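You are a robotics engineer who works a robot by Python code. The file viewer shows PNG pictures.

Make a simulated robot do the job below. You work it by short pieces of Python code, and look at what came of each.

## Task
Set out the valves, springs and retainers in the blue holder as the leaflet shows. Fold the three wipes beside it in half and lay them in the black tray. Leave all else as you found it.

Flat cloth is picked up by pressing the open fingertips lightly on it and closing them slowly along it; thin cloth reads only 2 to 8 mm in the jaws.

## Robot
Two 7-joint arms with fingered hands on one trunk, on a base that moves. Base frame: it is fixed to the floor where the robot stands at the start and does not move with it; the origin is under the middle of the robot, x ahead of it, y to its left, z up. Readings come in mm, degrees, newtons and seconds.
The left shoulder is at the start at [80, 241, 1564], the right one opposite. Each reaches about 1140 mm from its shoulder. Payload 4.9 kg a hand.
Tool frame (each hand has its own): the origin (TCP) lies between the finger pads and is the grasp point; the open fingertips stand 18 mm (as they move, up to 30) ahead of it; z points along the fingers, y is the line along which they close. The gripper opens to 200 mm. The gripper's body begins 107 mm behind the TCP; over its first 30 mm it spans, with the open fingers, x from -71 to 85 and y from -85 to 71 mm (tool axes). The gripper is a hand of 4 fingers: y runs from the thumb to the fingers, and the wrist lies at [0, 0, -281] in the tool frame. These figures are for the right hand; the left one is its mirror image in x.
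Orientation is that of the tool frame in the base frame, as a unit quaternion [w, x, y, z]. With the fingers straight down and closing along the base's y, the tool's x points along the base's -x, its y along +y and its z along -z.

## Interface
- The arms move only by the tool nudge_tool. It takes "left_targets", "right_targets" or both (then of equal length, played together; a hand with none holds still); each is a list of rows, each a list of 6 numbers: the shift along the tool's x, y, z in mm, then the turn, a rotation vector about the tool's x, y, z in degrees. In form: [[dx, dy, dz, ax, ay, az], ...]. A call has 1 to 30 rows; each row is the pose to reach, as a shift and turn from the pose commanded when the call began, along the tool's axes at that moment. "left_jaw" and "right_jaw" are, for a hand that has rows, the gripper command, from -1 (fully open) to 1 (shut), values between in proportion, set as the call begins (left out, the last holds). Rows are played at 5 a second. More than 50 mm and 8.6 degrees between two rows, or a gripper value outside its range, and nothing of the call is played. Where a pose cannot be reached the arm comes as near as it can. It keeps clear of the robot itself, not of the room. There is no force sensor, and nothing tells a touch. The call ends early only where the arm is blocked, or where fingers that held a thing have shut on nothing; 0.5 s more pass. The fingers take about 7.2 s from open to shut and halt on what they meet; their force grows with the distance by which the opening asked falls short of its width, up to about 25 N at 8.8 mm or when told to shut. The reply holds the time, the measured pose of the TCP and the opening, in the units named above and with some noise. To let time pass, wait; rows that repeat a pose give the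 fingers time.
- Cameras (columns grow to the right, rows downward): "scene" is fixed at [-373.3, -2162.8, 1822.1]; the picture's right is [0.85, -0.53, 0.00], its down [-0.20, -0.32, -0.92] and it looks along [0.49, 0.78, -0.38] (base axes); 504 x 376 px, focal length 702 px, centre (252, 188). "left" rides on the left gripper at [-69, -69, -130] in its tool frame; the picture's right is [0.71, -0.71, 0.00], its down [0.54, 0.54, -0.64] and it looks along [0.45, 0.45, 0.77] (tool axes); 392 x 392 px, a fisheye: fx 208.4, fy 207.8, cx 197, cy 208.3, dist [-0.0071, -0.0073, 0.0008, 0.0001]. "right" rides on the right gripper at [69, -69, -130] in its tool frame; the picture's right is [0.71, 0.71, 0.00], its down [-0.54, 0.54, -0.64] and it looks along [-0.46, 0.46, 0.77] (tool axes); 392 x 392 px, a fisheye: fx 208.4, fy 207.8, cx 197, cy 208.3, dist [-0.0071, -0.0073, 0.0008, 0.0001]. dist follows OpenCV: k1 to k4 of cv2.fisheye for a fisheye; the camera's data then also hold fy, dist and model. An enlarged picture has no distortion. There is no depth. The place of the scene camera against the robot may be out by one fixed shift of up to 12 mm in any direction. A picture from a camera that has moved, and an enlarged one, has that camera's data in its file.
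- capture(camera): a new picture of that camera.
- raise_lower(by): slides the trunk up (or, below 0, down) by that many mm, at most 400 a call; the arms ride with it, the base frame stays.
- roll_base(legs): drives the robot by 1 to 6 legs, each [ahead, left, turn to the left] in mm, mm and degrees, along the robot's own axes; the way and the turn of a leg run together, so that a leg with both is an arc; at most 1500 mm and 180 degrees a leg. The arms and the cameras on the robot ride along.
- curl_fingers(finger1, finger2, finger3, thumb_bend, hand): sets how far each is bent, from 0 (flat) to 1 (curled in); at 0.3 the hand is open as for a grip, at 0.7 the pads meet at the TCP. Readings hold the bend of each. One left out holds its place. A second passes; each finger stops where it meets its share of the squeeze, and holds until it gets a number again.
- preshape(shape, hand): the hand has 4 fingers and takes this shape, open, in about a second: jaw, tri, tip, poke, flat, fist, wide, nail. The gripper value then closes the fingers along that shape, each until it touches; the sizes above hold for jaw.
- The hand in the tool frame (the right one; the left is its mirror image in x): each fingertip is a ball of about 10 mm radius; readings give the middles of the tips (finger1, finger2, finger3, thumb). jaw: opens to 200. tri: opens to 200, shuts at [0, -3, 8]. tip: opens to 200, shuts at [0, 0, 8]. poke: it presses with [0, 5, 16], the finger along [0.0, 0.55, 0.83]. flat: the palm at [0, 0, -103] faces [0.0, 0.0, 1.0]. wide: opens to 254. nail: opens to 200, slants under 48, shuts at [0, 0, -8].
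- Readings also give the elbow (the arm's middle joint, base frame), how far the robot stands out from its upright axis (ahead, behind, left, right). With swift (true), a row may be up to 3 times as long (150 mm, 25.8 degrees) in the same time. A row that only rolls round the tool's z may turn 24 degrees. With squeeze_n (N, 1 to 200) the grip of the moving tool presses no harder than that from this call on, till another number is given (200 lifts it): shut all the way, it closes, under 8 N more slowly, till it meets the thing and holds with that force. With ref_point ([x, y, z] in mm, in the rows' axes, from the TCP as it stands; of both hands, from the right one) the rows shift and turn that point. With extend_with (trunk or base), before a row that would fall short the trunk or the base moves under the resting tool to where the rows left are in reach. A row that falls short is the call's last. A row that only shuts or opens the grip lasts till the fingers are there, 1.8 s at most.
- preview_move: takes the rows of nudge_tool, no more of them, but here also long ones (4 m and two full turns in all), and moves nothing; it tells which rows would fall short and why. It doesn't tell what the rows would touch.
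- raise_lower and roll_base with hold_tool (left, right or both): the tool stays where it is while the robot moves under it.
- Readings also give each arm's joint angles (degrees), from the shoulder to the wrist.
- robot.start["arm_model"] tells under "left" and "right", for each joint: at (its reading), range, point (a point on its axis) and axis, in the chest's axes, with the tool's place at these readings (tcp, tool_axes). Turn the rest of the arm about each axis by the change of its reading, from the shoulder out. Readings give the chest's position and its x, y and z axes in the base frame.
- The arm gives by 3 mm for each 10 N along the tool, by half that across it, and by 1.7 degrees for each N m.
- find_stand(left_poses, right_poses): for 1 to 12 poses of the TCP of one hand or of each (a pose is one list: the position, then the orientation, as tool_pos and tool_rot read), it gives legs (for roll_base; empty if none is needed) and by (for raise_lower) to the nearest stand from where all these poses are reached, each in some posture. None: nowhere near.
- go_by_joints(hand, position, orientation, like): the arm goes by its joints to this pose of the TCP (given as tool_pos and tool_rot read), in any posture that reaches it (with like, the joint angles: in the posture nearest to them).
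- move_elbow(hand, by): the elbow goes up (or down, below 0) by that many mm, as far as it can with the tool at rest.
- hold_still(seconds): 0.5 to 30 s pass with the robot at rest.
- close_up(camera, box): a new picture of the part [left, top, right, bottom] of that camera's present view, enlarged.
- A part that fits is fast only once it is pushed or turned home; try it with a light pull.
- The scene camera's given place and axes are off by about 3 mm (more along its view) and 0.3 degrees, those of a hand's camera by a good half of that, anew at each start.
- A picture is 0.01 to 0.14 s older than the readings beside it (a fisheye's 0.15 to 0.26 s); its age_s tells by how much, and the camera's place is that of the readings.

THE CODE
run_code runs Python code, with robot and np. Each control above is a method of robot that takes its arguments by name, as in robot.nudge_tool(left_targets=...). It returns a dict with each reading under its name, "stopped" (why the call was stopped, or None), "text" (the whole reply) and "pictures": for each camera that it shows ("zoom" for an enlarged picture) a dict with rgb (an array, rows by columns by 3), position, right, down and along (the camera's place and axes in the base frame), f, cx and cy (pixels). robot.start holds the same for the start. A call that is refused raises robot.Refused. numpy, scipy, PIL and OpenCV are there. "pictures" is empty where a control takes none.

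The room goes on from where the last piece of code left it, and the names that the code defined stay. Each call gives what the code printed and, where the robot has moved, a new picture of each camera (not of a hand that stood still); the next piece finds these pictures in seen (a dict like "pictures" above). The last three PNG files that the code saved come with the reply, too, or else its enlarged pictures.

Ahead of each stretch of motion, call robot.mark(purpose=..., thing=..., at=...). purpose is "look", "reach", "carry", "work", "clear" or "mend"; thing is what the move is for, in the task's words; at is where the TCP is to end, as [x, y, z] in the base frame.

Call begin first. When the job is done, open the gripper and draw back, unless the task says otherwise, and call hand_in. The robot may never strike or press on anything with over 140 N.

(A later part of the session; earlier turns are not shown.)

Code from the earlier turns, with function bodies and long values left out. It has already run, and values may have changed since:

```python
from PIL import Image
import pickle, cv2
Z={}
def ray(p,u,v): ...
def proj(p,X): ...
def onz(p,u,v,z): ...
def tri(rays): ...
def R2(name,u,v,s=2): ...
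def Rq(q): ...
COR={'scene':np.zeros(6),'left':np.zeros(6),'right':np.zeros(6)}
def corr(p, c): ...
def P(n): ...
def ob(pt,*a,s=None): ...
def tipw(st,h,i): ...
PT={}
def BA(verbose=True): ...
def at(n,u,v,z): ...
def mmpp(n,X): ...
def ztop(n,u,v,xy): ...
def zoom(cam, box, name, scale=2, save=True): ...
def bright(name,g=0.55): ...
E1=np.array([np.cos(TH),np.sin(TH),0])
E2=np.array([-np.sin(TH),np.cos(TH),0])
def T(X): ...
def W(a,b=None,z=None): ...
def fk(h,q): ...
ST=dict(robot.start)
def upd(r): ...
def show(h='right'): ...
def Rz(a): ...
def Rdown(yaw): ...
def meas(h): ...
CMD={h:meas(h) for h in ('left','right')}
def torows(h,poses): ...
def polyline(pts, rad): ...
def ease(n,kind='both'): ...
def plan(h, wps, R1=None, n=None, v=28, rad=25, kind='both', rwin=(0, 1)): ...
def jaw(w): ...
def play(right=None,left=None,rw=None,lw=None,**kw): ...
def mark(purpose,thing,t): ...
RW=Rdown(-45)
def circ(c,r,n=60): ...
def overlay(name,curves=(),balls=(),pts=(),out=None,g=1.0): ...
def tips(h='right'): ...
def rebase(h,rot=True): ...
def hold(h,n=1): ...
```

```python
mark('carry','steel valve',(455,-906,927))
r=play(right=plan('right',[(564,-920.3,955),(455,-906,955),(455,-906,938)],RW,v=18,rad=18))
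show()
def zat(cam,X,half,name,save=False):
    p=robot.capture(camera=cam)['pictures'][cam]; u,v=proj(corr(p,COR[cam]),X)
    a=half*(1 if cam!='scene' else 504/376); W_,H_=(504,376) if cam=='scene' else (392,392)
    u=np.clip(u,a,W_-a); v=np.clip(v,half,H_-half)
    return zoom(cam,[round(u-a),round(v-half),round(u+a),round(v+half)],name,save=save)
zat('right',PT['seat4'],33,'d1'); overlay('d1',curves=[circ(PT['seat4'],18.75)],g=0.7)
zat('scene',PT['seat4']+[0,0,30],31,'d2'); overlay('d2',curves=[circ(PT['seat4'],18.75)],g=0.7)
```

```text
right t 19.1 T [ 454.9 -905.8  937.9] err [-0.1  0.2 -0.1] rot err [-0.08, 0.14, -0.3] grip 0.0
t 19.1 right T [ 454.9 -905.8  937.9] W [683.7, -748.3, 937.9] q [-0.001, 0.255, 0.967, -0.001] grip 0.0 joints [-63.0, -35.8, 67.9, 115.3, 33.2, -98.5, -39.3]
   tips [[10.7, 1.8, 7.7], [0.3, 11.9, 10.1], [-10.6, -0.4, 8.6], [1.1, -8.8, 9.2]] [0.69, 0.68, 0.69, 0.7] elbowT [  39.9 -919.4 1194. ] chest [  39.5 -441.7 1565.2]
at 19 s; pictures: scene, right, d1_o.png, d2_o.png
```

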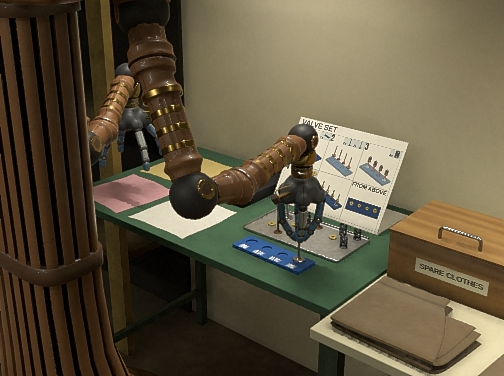

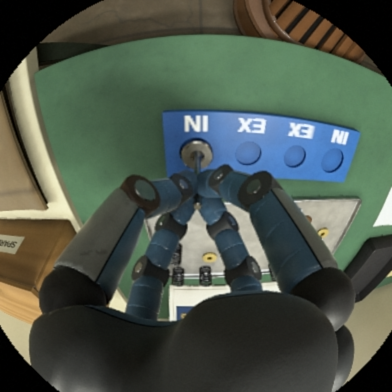

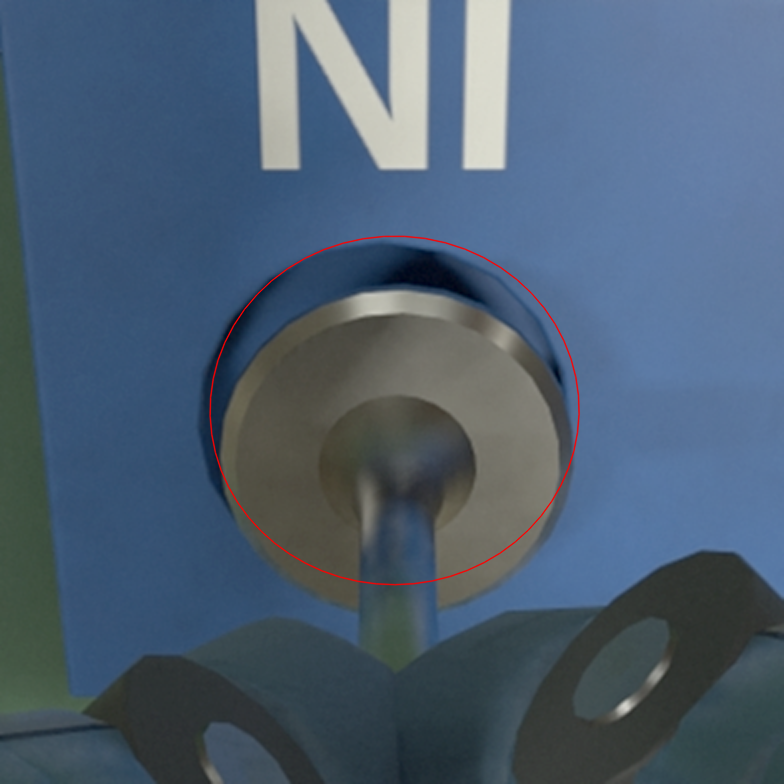

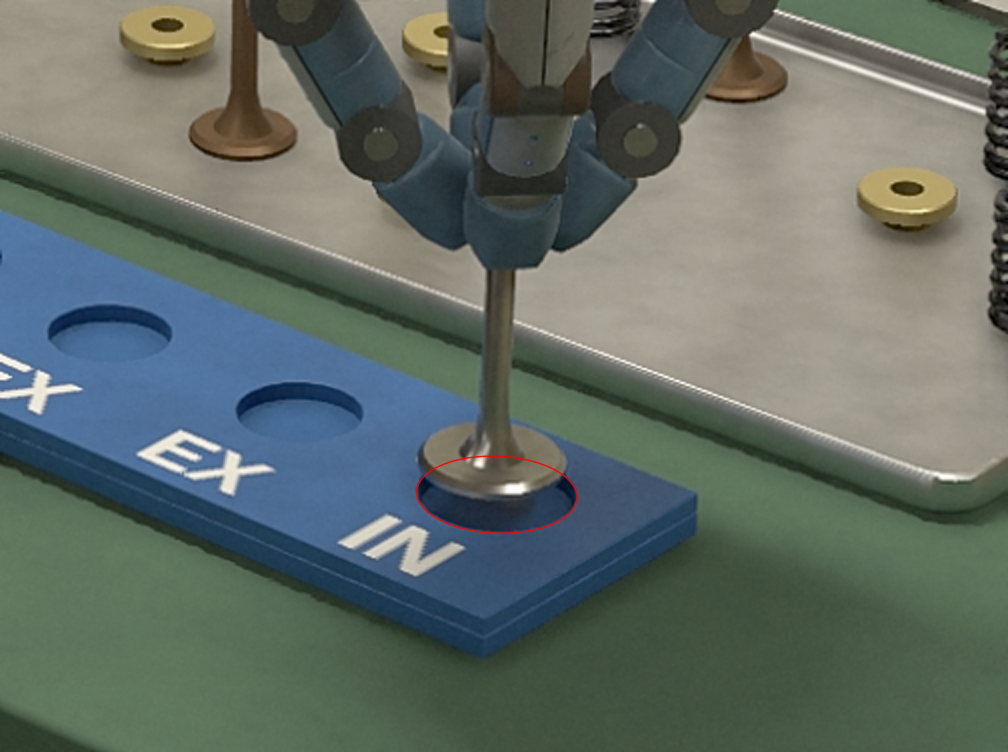

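```python
r=play(right=plan('right',[(455,-907.4,935),(455,-907.4,926)],RW,n=4,rad=2))
zat('right',PT['seat4'],33,'d3'); overlay('d3',g=0.7)
zat('scene',PT['seat4']+[0,0,30],31,'d4'); overlay('d4',g=0.7)
```

```text
right t 20.1 T [ 454.6 -907.   926.7] err [-0.4  0.4  0.7] rot err [-0.08, 0.14, -0.3] grip 0.0
at 20 s; pictures: scene, right, d3_o.png, d4_o.png
```

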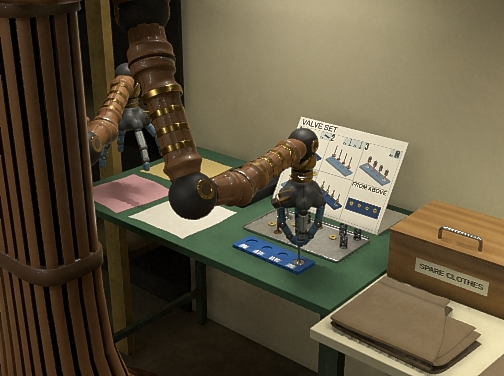

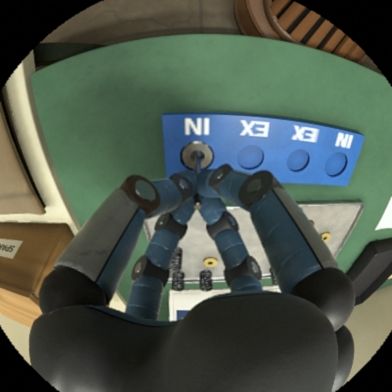

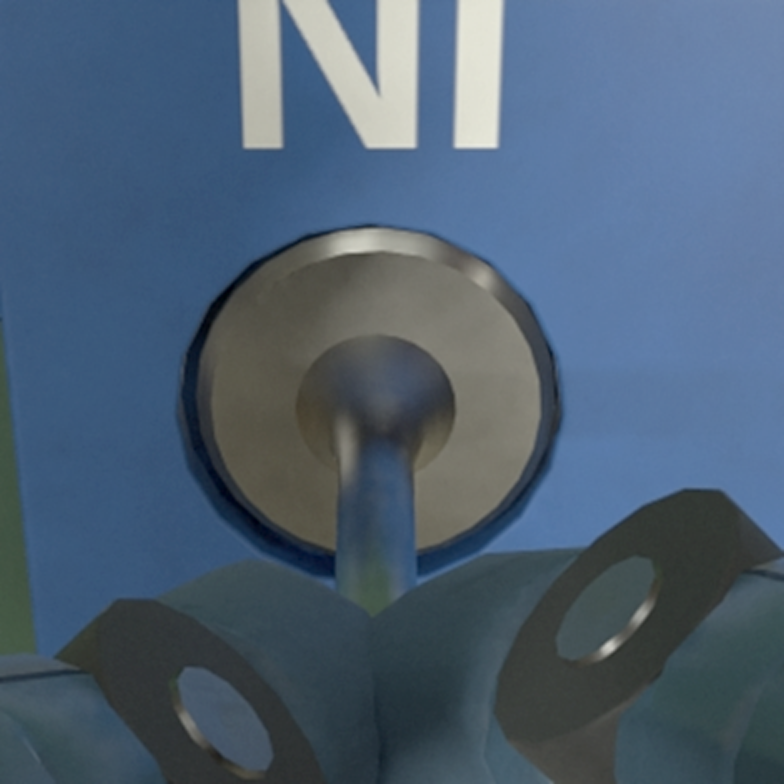

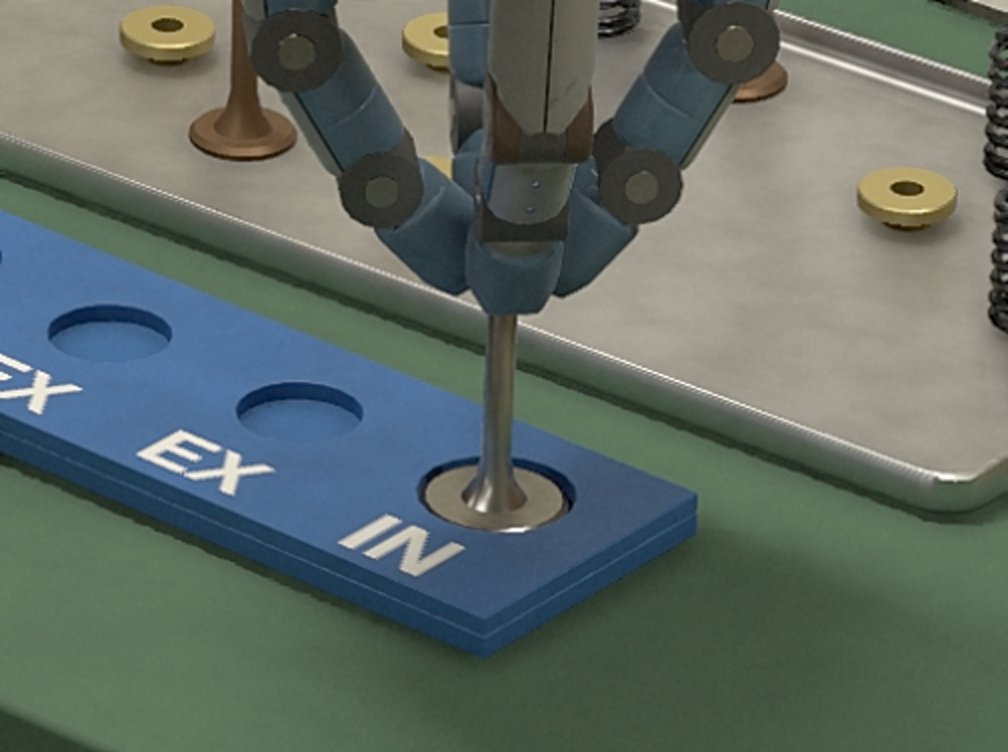

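```python
def here(h='right'): return T(CMD[h][0])
mark('clear','steel valve',here())
r=play(right=hold('right',1),rw=24)
x,y,_=here()
mark('reach','brown valve',(684.5,-802.3,923))
r=play(right=plan('right',[(x,y,975),(684.5,-802.3,975),(684.5,-802.3,923)],RW,v=24,rad=20))
zat('right',PT['V3t']-[0,0,25],40,'e1'); overlay('e1',balls=[(t,10) for t in tips()],pts=[PT['V3t'],PT['V3h']],g=0.7)
zat('scene',PT['V3t']-[0,0,35],31,'e2'); overlay('e2',balls=[(t,10) for t in tips()],pts=[PT['V3t'],PT['V3h']],g=0.7)
```

```text
right t 21.5 T [ 454.9 -907.3  925.7] err [-0.1  0.1 -0.3] rot err [-0.08, 0.14, -0.3] grip 24.7
right t 27.4 T [ 685.  -802.1  923.2] err [0.5 0.2 0.2] rot err [0.06, 0.22, -0.3] grip 24.1
at 27 s; pictures: scene, right, e1_o.png, e2_o.png
```

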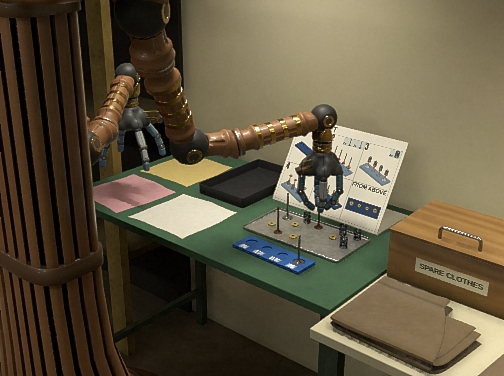

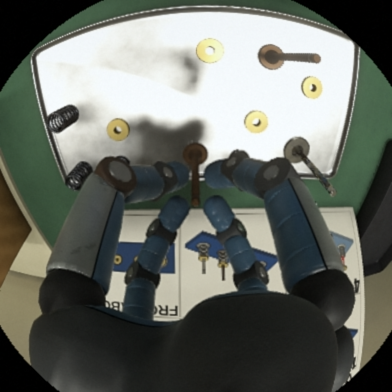

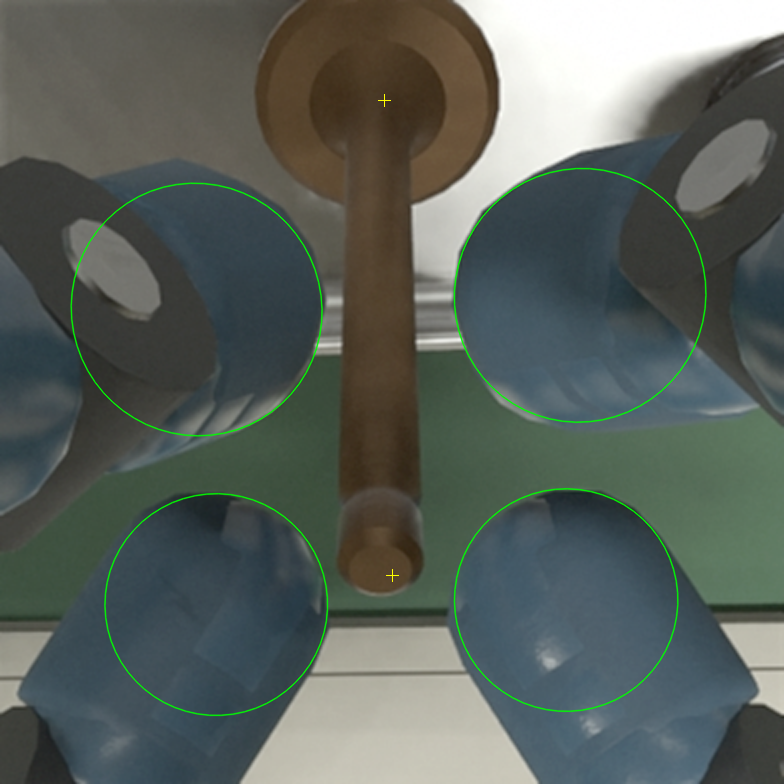

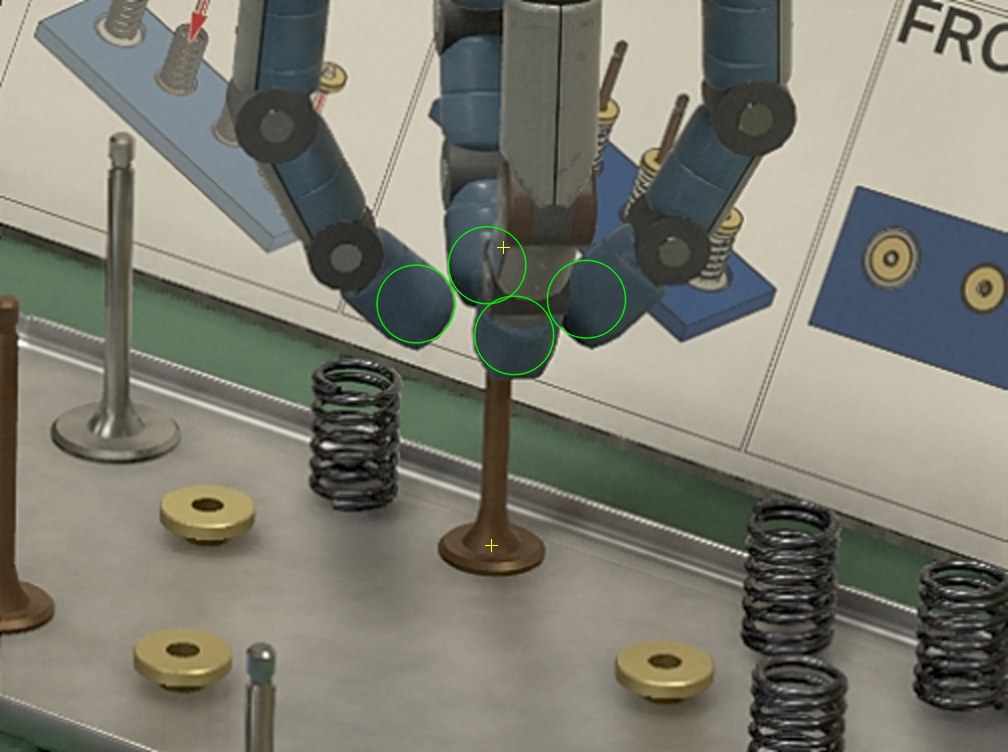

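```python
for k,hf in [('r1',33),('r2',33),('r3',33),('r4',33),('S4t',33),('V2t',40),('V1t',36)]:
    zat('right',PT[k],hf,'g_'+k)
r=play(right=hold('right',2),rw=0,squeeze_n=8)
show()
x,y,_=here()
mark('carry','brown valve',(455.5,-847.3,926))
r=play(right=plan('right',[(x,y,955),(455.5,-847.3,955),(455.5,-847.3,936)],RW,v=20,rad=18))
zat('right',PT['seat3'],33,'d1'); overlay('d1',curves=[circ(PT['seat3'],15.2)],g=0.7)
zat('scene',PT['seat3']+[0,0,30],31,'d2'); overlay('d2',curves=[circ(PT['seat3'],15.2)],g=0.7)
```

```text
right t 29.0 T [ 684.9 -802.2  923.7] err [0.4 0.1 0.7] rot err [0.14, 0.08, -0.3] grip 0.0
t 29.0 right T [ 684.9 -802.2  923.7] W [876.9, -586.2, 923.7] q [-0.001, 0.255, 0.967, 0.001] grip 0.0 joints [-28.7, 24.8, 57.3, 87.4, -20.9, -100.7, -74.6]
   tips [[11.9, -0.2, 8.1], [0.2, 11.0, 9.1], [-10.1, 1.1, 9.0], [0.7, -10.1, 9.3]] [0.69, 0.69, 0.7, 0.7] elbowT [ 316.4 -609.8 1168. ] chest [  41.3 -439.8 1564.7]
right t 32.0 T [ 455.8 -847.   936. ] err [0.3 0.3 0. ] rot err [0.14, 0.08, -0.3] grip 0.9
at 32 s; pictures: scene, right, d1_o.png, d2_o.png
```

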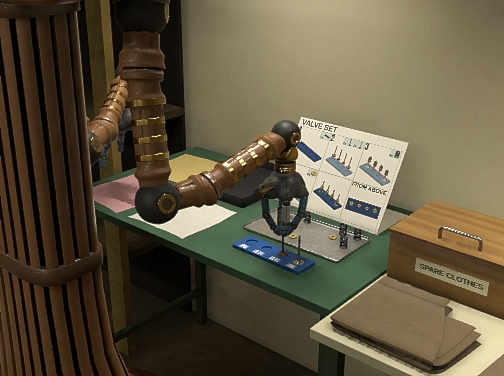

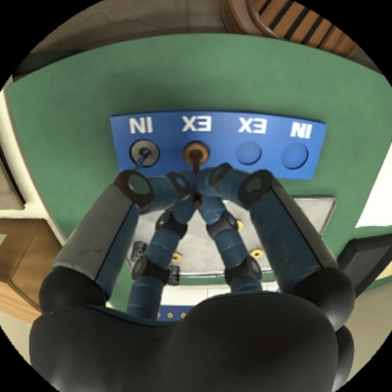

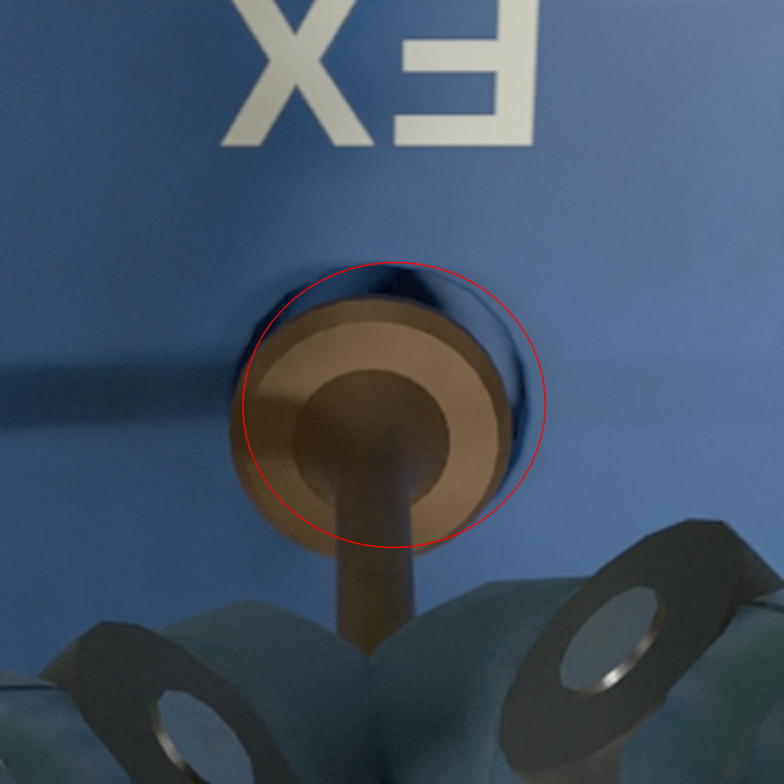

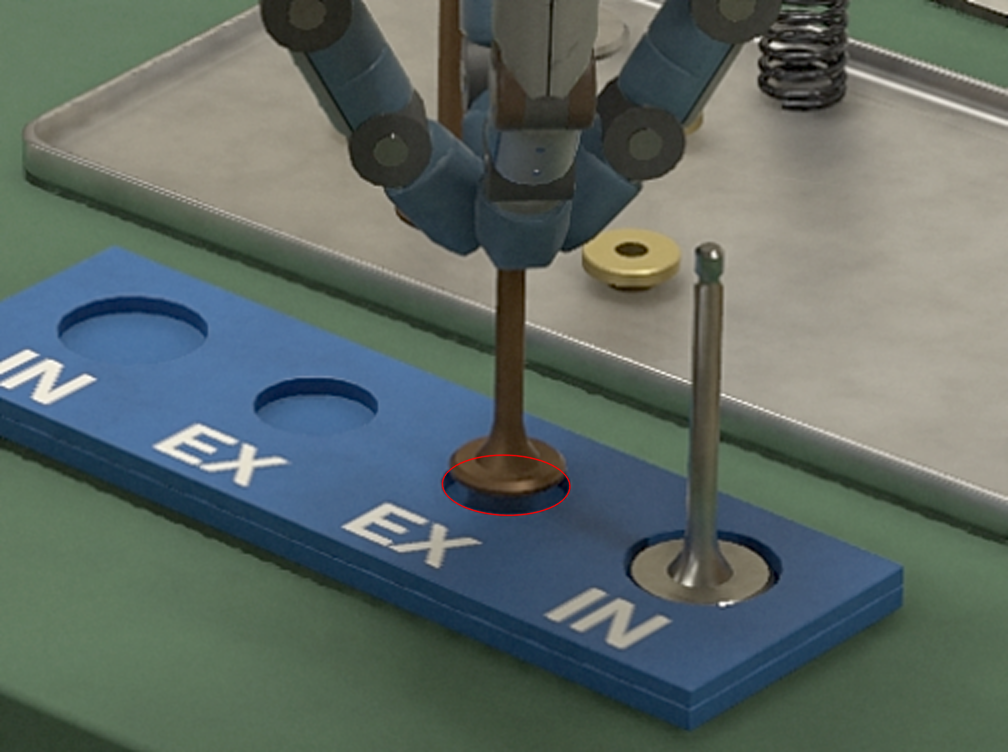

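```python
r=play(right=plan('right',[(456.1,-846.6,934),(456.1,-846.6,926.5)],RW,n=4,rad=2))
zat('right',PT['seat3'],33,'d3'); overlay('d3',g=0.7)
zat('scene',PT['seat3']+[0,0,30],31,'d4'); overlay('d4',g=0.7)
```

```text
right t 33.1 T [ 455.7 -846.5  927.1] err [-0.4  0.1  0.6] rot err [0.14, 0.08, -0.3] grip 1.1
at 33 s; pictures: scene, right, d3_o.png, d4_o.png
```

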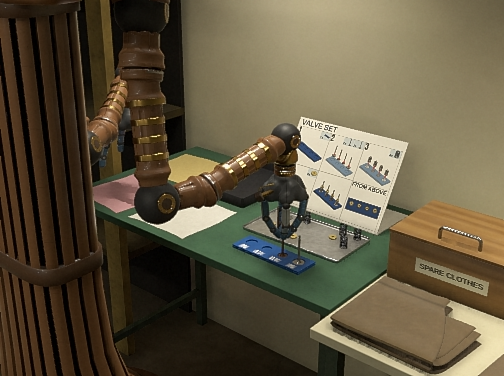

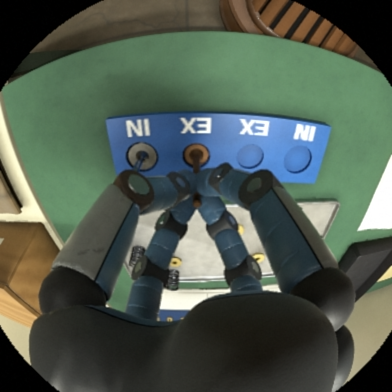

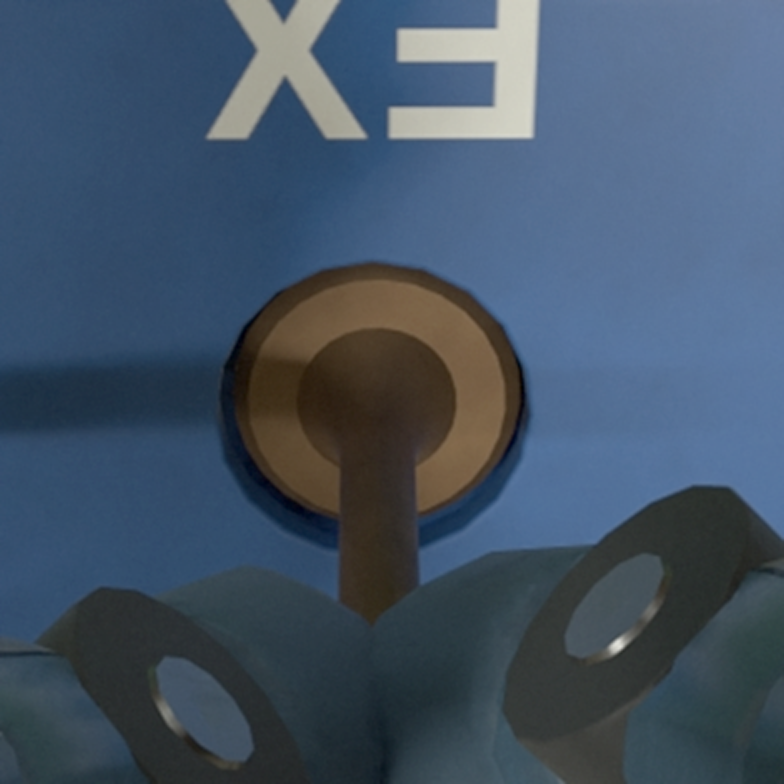

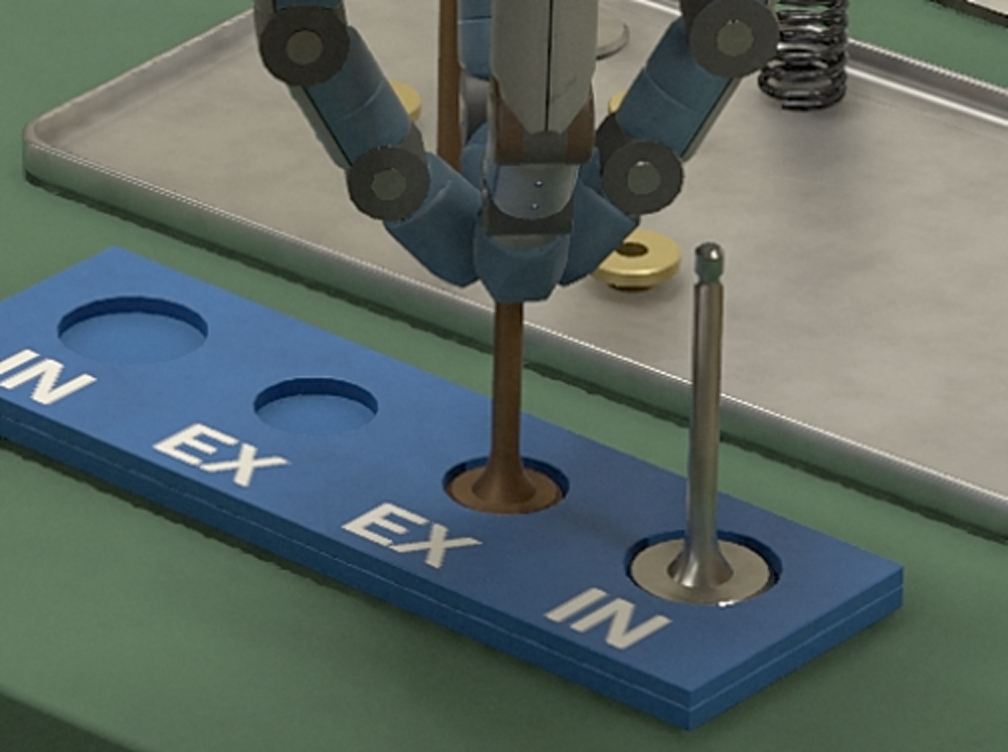

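```python
mark('clear','brown valve',here())
r=play(right=hold('right',1),rw=24)
x,y,_=here()
mark('reach','brown valve',(572.3,-730.5,923))
r=play(right=plan('right',[(x,y,975),(572.3,-730.5,975),(572.3,-730.5,923)],RW,v=22,rad=20))
zat('right',PT['V2t']-[0,0,25],40,'e1'); overlay('e1',balls=[(t,10) for t in tips()],pts=[PT['V2t'],PT['V2h']],g=0.7)
zat('scene',PT['V2t']-[0,0,35],31,'e2'); overlay('e2',balls=[(t,10) for t in tips()],pts=[PT['V2t'],PT['V2h']],g=0.7)
show()
```

```text
right t 34.3 T [ 456.  -846.4  926.4] err [-0.1  0.2 -0.1] rot err [0.14, 0.08, -0.3] grip 25.0
right t 37.3 T [ 573.4 -730.   923.3] err [1.1 0.5 0.3] rot err [0.06, 0.22, -0.3] grip 24.7
t 37.3 right T [ 573.4 -730.   923.3] W [750.0, -547.0, 923.3] q [-0.002, 0.255, 0.967, 0.0] grip 24.7 joints [-62.8, 3.5, 72.1, 106.6, -3.4, -107.7, -54.8]
   tips [[21.1, 0.8, 8.2], [-0.1, 22.5, 7.9], [-21.1, 0.0, 8.1], [0.1, -21.2, 7.9]] [0.65, 0.65, 0.65, 0.65] elbowT [ 170.7 -662.2 1120. ] chest [  40.2 -439.8 1565. ]
at 37 s; pictures: scene, right, e1_o.png, e2_o.png
```

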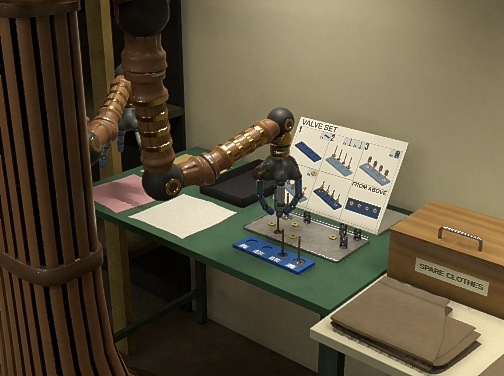

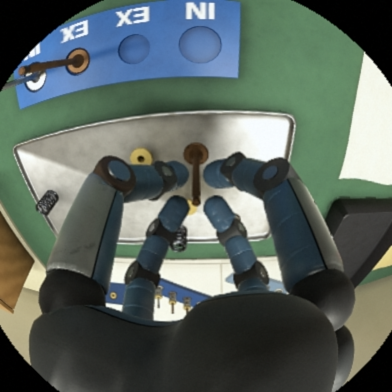

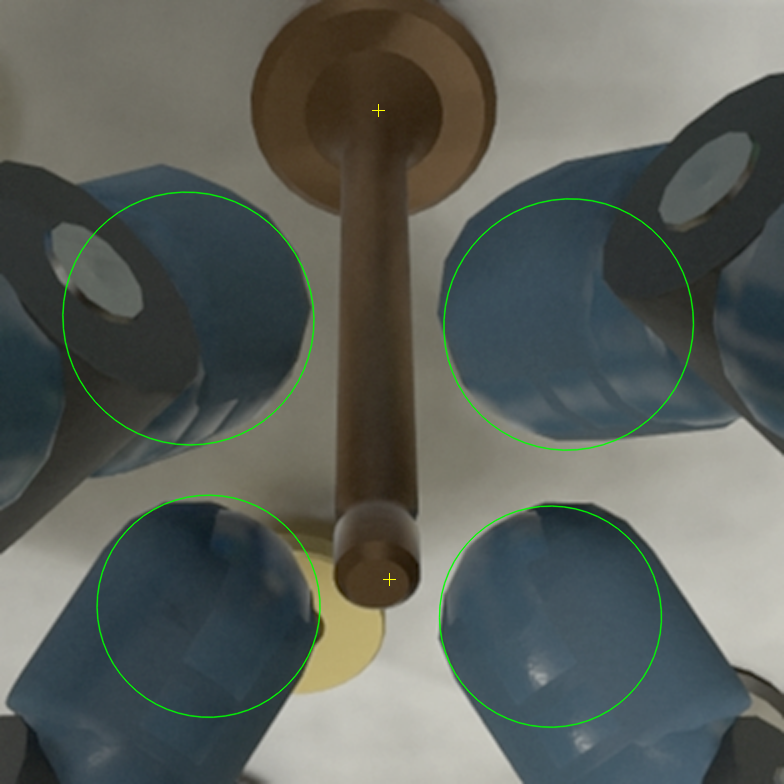

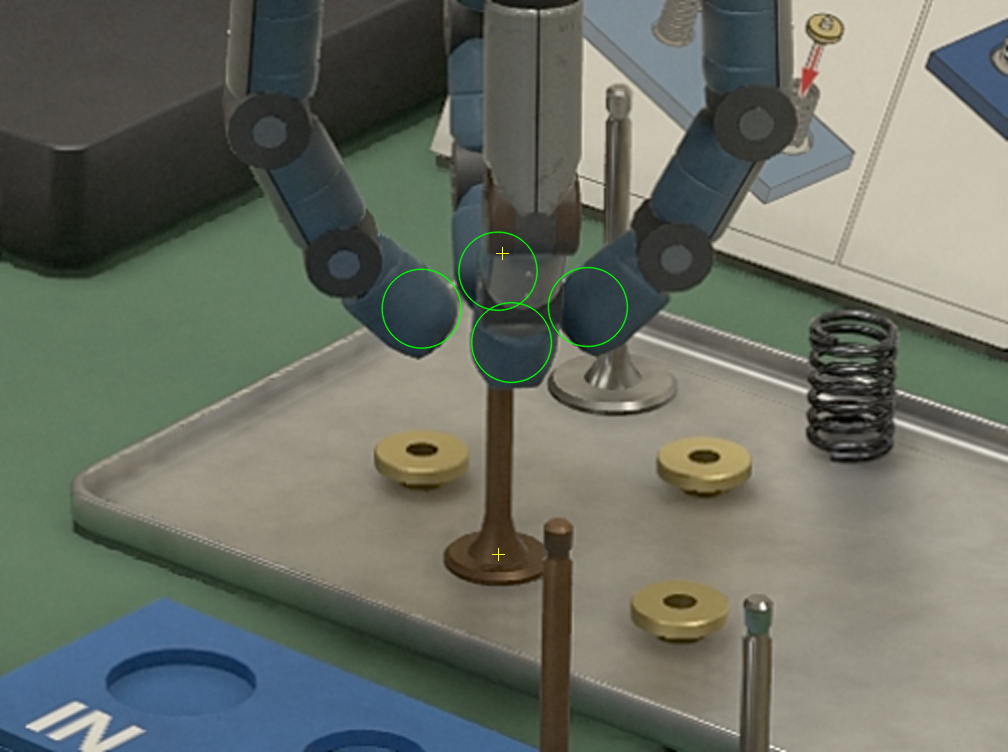

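```python
r=play(right=hold('right',2),rw=0,squeeze_n=8)
x,y,_=here()
mark('carry','brown valve',(456.2,-786.4,926.5))
ps=plan('right',[(x,y,950),(456.2,-786.4,950),(456.2,-786.4,936)],RW,v=18,rad=14)
t=robot.preview_move(right_targets=torows('right',ps))['text']; print(t)
if t.startswith('every row'):
    r=play(right=ps)
    zat('right',PT['seat2'],33,'d1'); overlay('d1',curves=[circ(PT['seat2'],15.2)],g=0.7)
    zat('scene',PT['seat2']+[0,0,30],31,'d2'); overlay('d2',curves=[circ(PT['seat2'],15.2)],g=0.7)
show()
```

```text
right t 39.1 T [ 573.4 -730.   923.3] err [1.1 0.5 0.3] rot err [0.14, 0.08, -0.3] grip 0.0
every row is in reach
right fingertips at the last pose, as now bent (base frame): [[643.0, -627.0, 927.0], [658.0, -623.0, 927.0], [661.0, -638.0, 927.0], [648.0, -642.0, 928.0]]
right t 41.3 T [ 456.1 -786.   936. ] err [-0.1  0.4  0. ] rot err [0.14, 0.08, -0.3] grip 0.0
t 41.3 right T [ 456.1 -786.   936. ] W [652.3, -632.7, 936.0] q [-0.001, 0.255, 0.967, 0.001] grip 0.0 joints [-52.3, -24.0, 52.8, 121.3, 19.7, -105.3, -37.1]
   tips [[11.3, -0.1, 8.4], [-0.1, 11.2, 8.1], [-10.3, -0.1, 9.1], [-0.1, -9.2, 7.9]] [0.69, 0.69, 0.7, 0.7] elbowT [  46.6 -825.7 1146. ] chest [  39.4 -440.8 1565. ]
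at 41 s; pictures: scene, right, d1_o.png, d2_o.png
```

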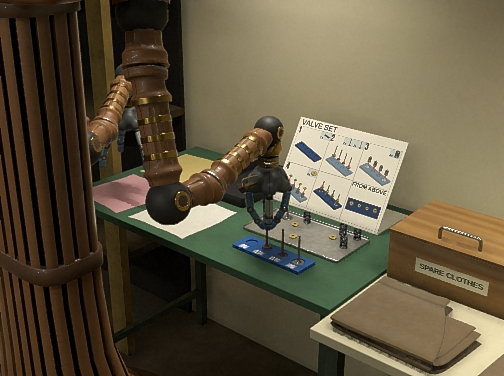

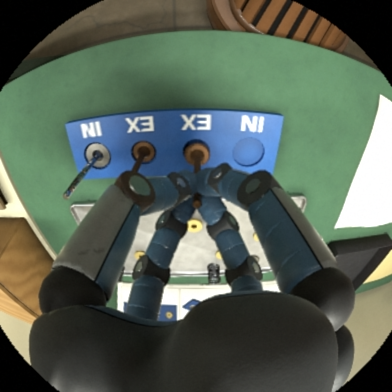

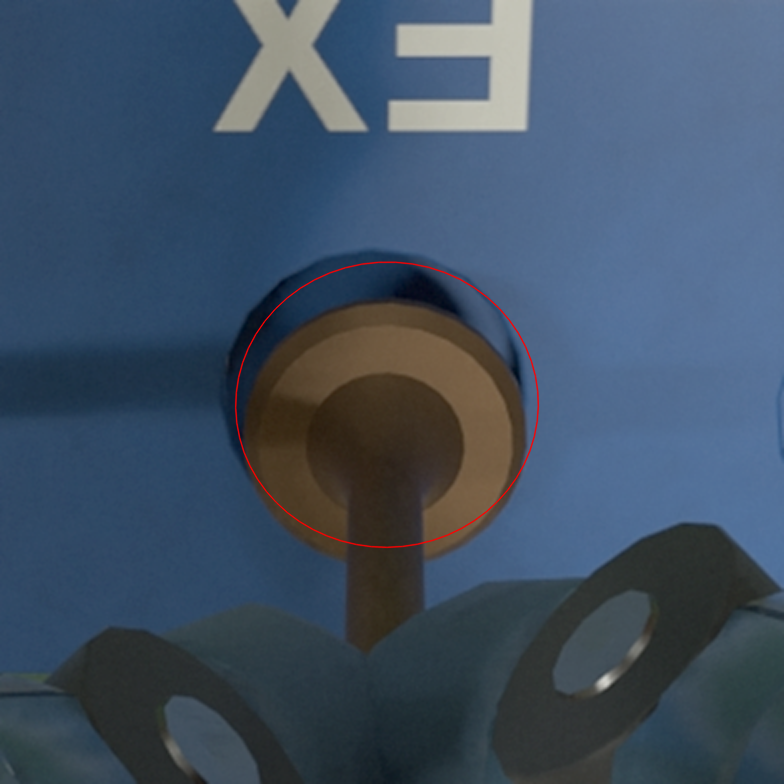

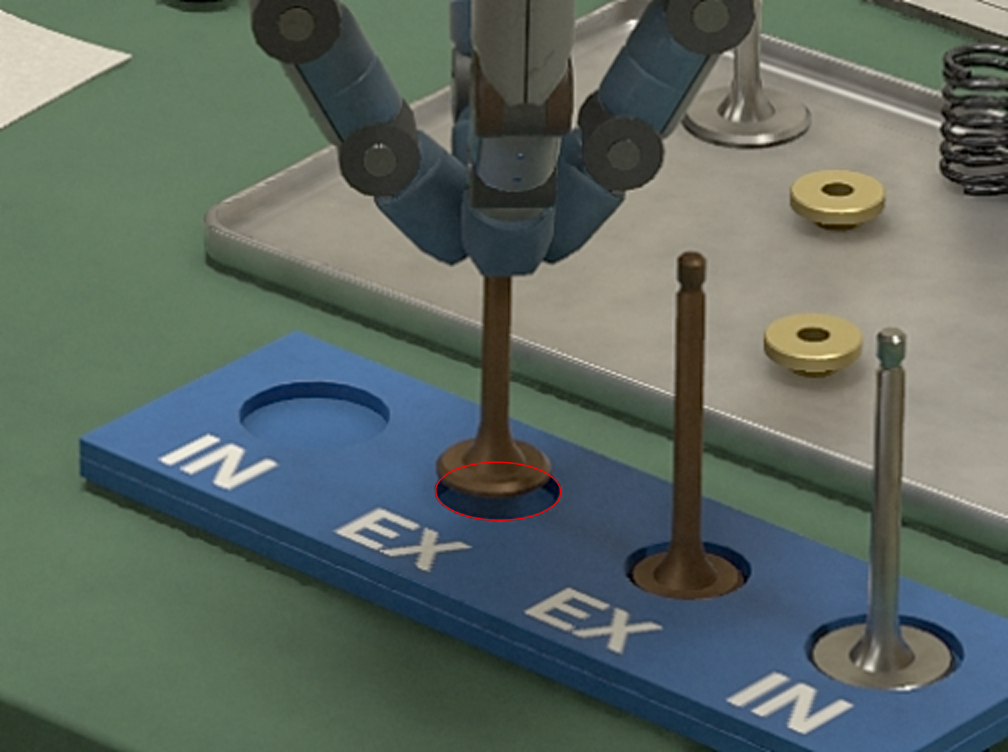

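```python
r=play(right=plan('right',[(456.0,-787.8,934),(456.0,-787.8,926.5)],RW,n=4,rad=2))
zat('right',PT['seat2'],33,'d3'); overlay('d3',g=0.7)
zat('scene',PT['seat2']+[0,0,30],31,'d4'); overlay('d4',g=0.7)
```

```text
right t 42.6 T [ 455.9 -787.2  926.8] err [-0.1  0.6  0.3] rot err [0.14, 0.08, -0.3] grip 0.0
at 43 s; pictures: scene, right, d3_o.png, d4_o.png
```

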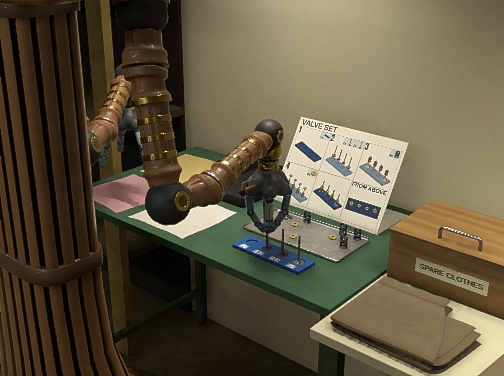

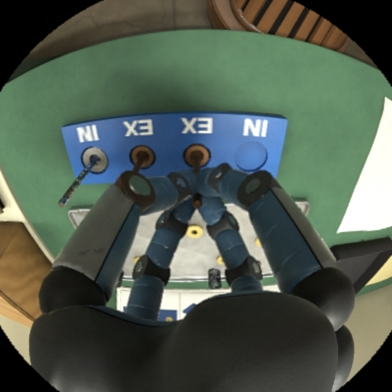

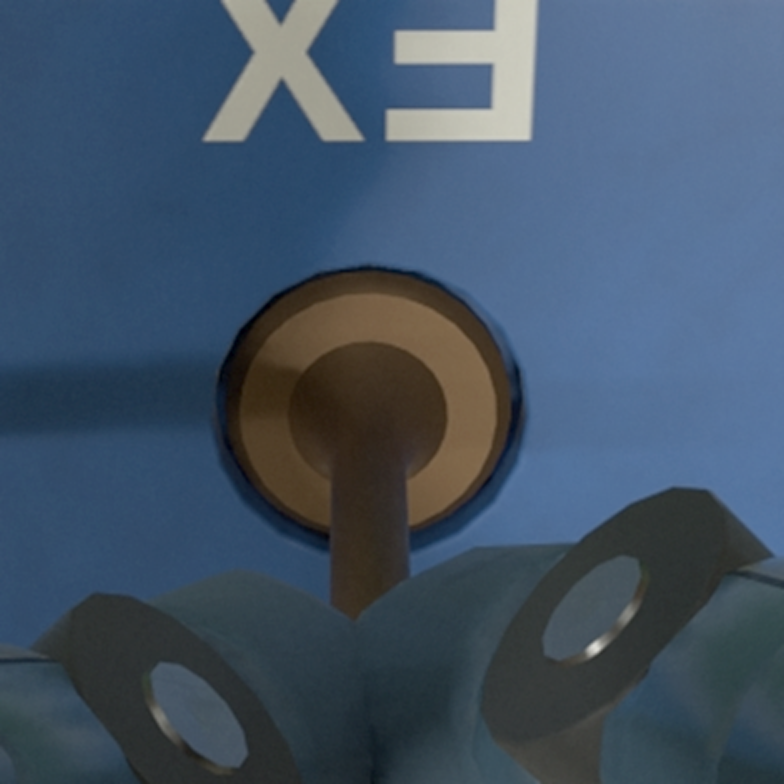

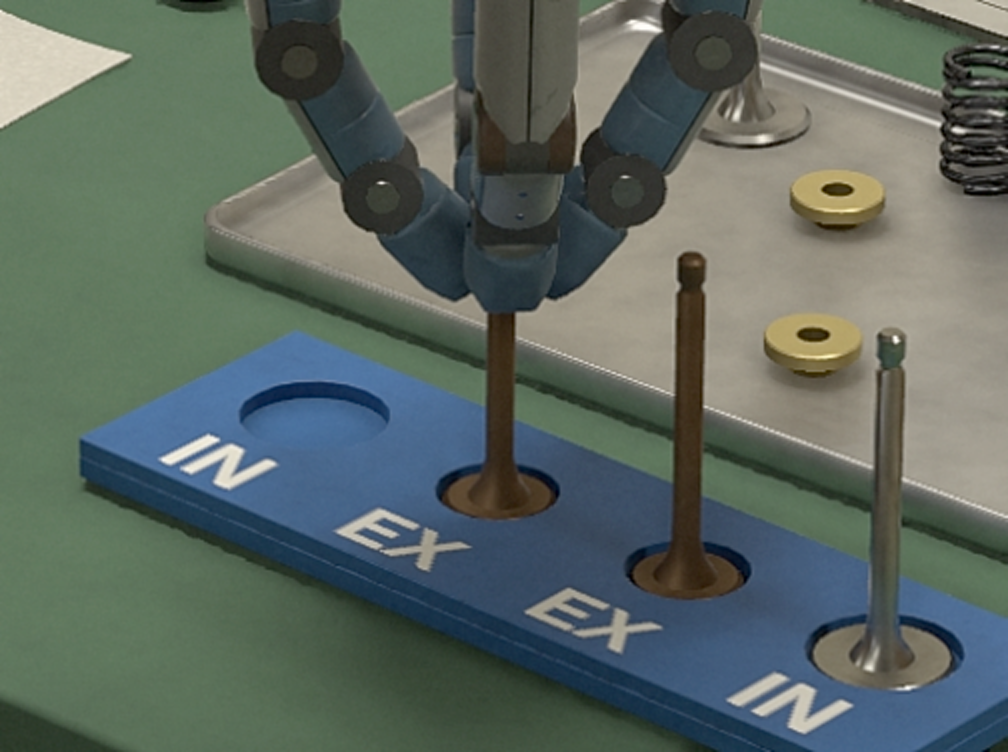

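```python
mark('clear','brown valve',here())
r=play(right=hold('right',1),rw=24)
x,y,_=here()
mark('reach','steel valve',(673.3,-685.5,923))
r=play(right=plan('right',[(x,y,975),(673.3,-685.5,975),(673.3,-685.5,923)],RW,v=23,rad=20))
zat('right',PT['V1t']-[0,0,25],40,'e1'); overlay('e1',balls=[(t,10) for t in tips()],pts=[PT['V1t'],PT['V1h']],g=0.7)
zat('scene',PT['V1t']-[0,0,35],31,'e2'); overlay('e2',balls=[(t,10) for t in tips()],pts=[PT['V1t'],PT['V1h']],g=0.7)
show()
```

```text
right t 43.9 T [ 455.8 -787.3  926.3] err [-0.2  0.5 -0.2] rot err [0.14, 0.08, -0.3] grip 23.7
right t 48.5 T [ 673.9 -686.4  923.2] err [ 0.6 -0.9  0.2] rot err [0.08, -0.14, -0.18] grip 23.8
t 48.5 right T [ 673.9 -686.4  923.2] W [834.9, -477.7, 923.2] q [0.001, 0.254, 0.967, 0.001] grip 23.8 joints [-48.9, 25.1, 68.0, 91.7, -23.5, -100.4, -66.2]
   tips [[21.6, -1.0, 7.8], [0.9, 22.3, 8.5], [-21.8, -0.6, 7.8], [-0.2, -22.3, 8.5]] [0.65, 0.65, 0.65, 0.65] elbowT [ 279.1 -550.4 1167. ] chest [  41.  -439.3 1565.1]
at 49 s; pictures: scene, right, e1_o.png, e2_o.png
```

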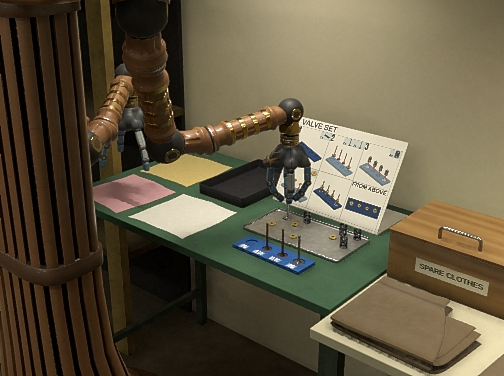

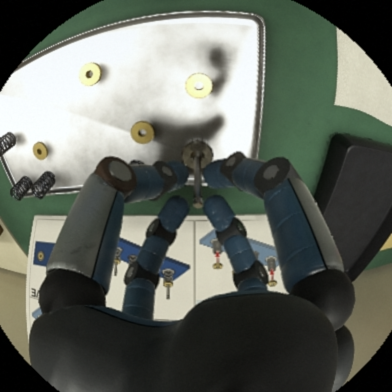

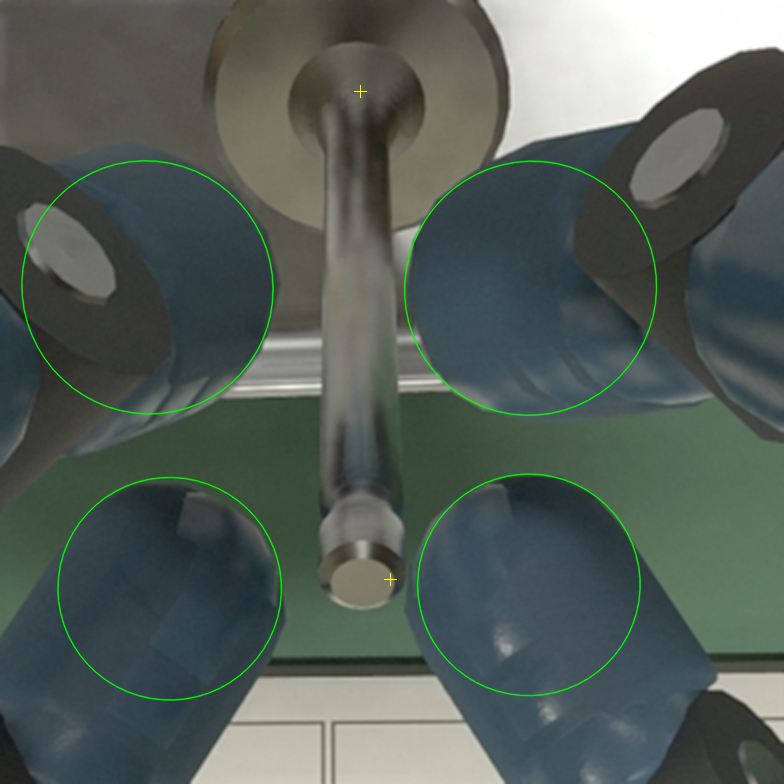

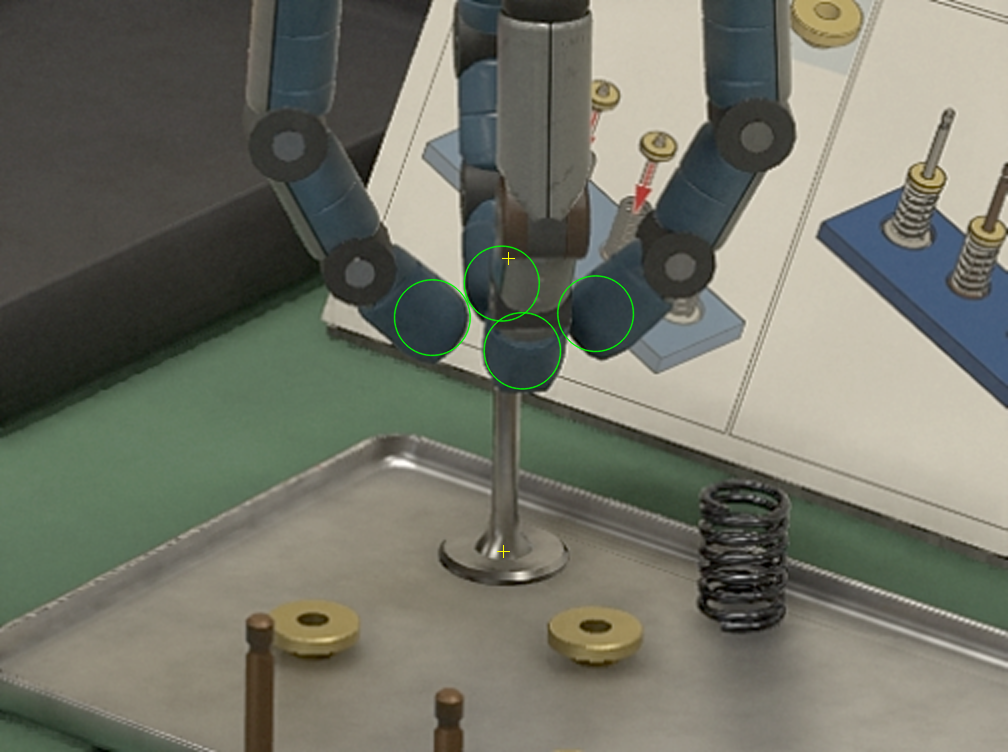

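```python
for k,hf in [('r1',33),('r2',33),('r3',33),('r4',33)]:
    zat('right',PT[k],hf,'h_'+k)
r=play(right=hold('right',2),rw=0,squeeze_n=8)
x,y,_=here()
mark('carry','steel valve',(456.3,-727.3,926.5))
ps=plan('right',[(x,y,952),(456.3,-727.3,952),(456.3,-727.3,936)],RW,v=20,rad=15)
t=robot.preview_move(right_targets=torows('right',ps))['text']; print(t)
if t.startswith('every row'):
    r=play(right=ps)
    zat('right',PT['seat1'],33,'d1'); overlay('d1',curves=[circ(PT['seat1'],18.75)],g=0.7)
    zat('scene',PT['seat1']+[0,0,30],31,'d2'); overlay('d2',curves=[circ(PT['seat1'],18.75)],g=0.7)
show()
```

```text
right t 50.1 T [ 673.9 -686.3  923.1] err [ 0.6 -0.8  0.1] rot err [0.08, -0.14, -0.18] grip 0.0
every row is in reach
right fingertips at the last pose, as now bent (base frame): [[626.0, -570.0, 928.0], [643.0, -565.0, 927.0], [646.0, -581.0, 928.0], [632.0, -585.0, 927.0]]
right t 54.5 T [ 457.  -726.8  936.1] err [0.7 0.5 0.1] rot err [0.08, -0.14, -0.3] grip 0.0
t 54.5 right T [ 457.  -726.8  936.1] W [637.1, -575.5, 936.1] q [0.001, 0.255, 0.967, 0.001] grip 0.0 joints [-62.2, -26.7, 51.1, 122.9, 21.0, -104.1, -24.8]
   tips [[11.9, 0.9, 8.3], [-0.5, 11.6, 10.4], [-10.1, 1.9, 7.4], [-0.2, -9.5, 7.7]] [0.69, 0.69, 0.7, 0.7] elbowT [  64.3 -851.4 1153. ] chest [  39.3 -440.8 1564.2]
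at 54 s; pictures: scene, right, d1_o.png, d2_o.png
```

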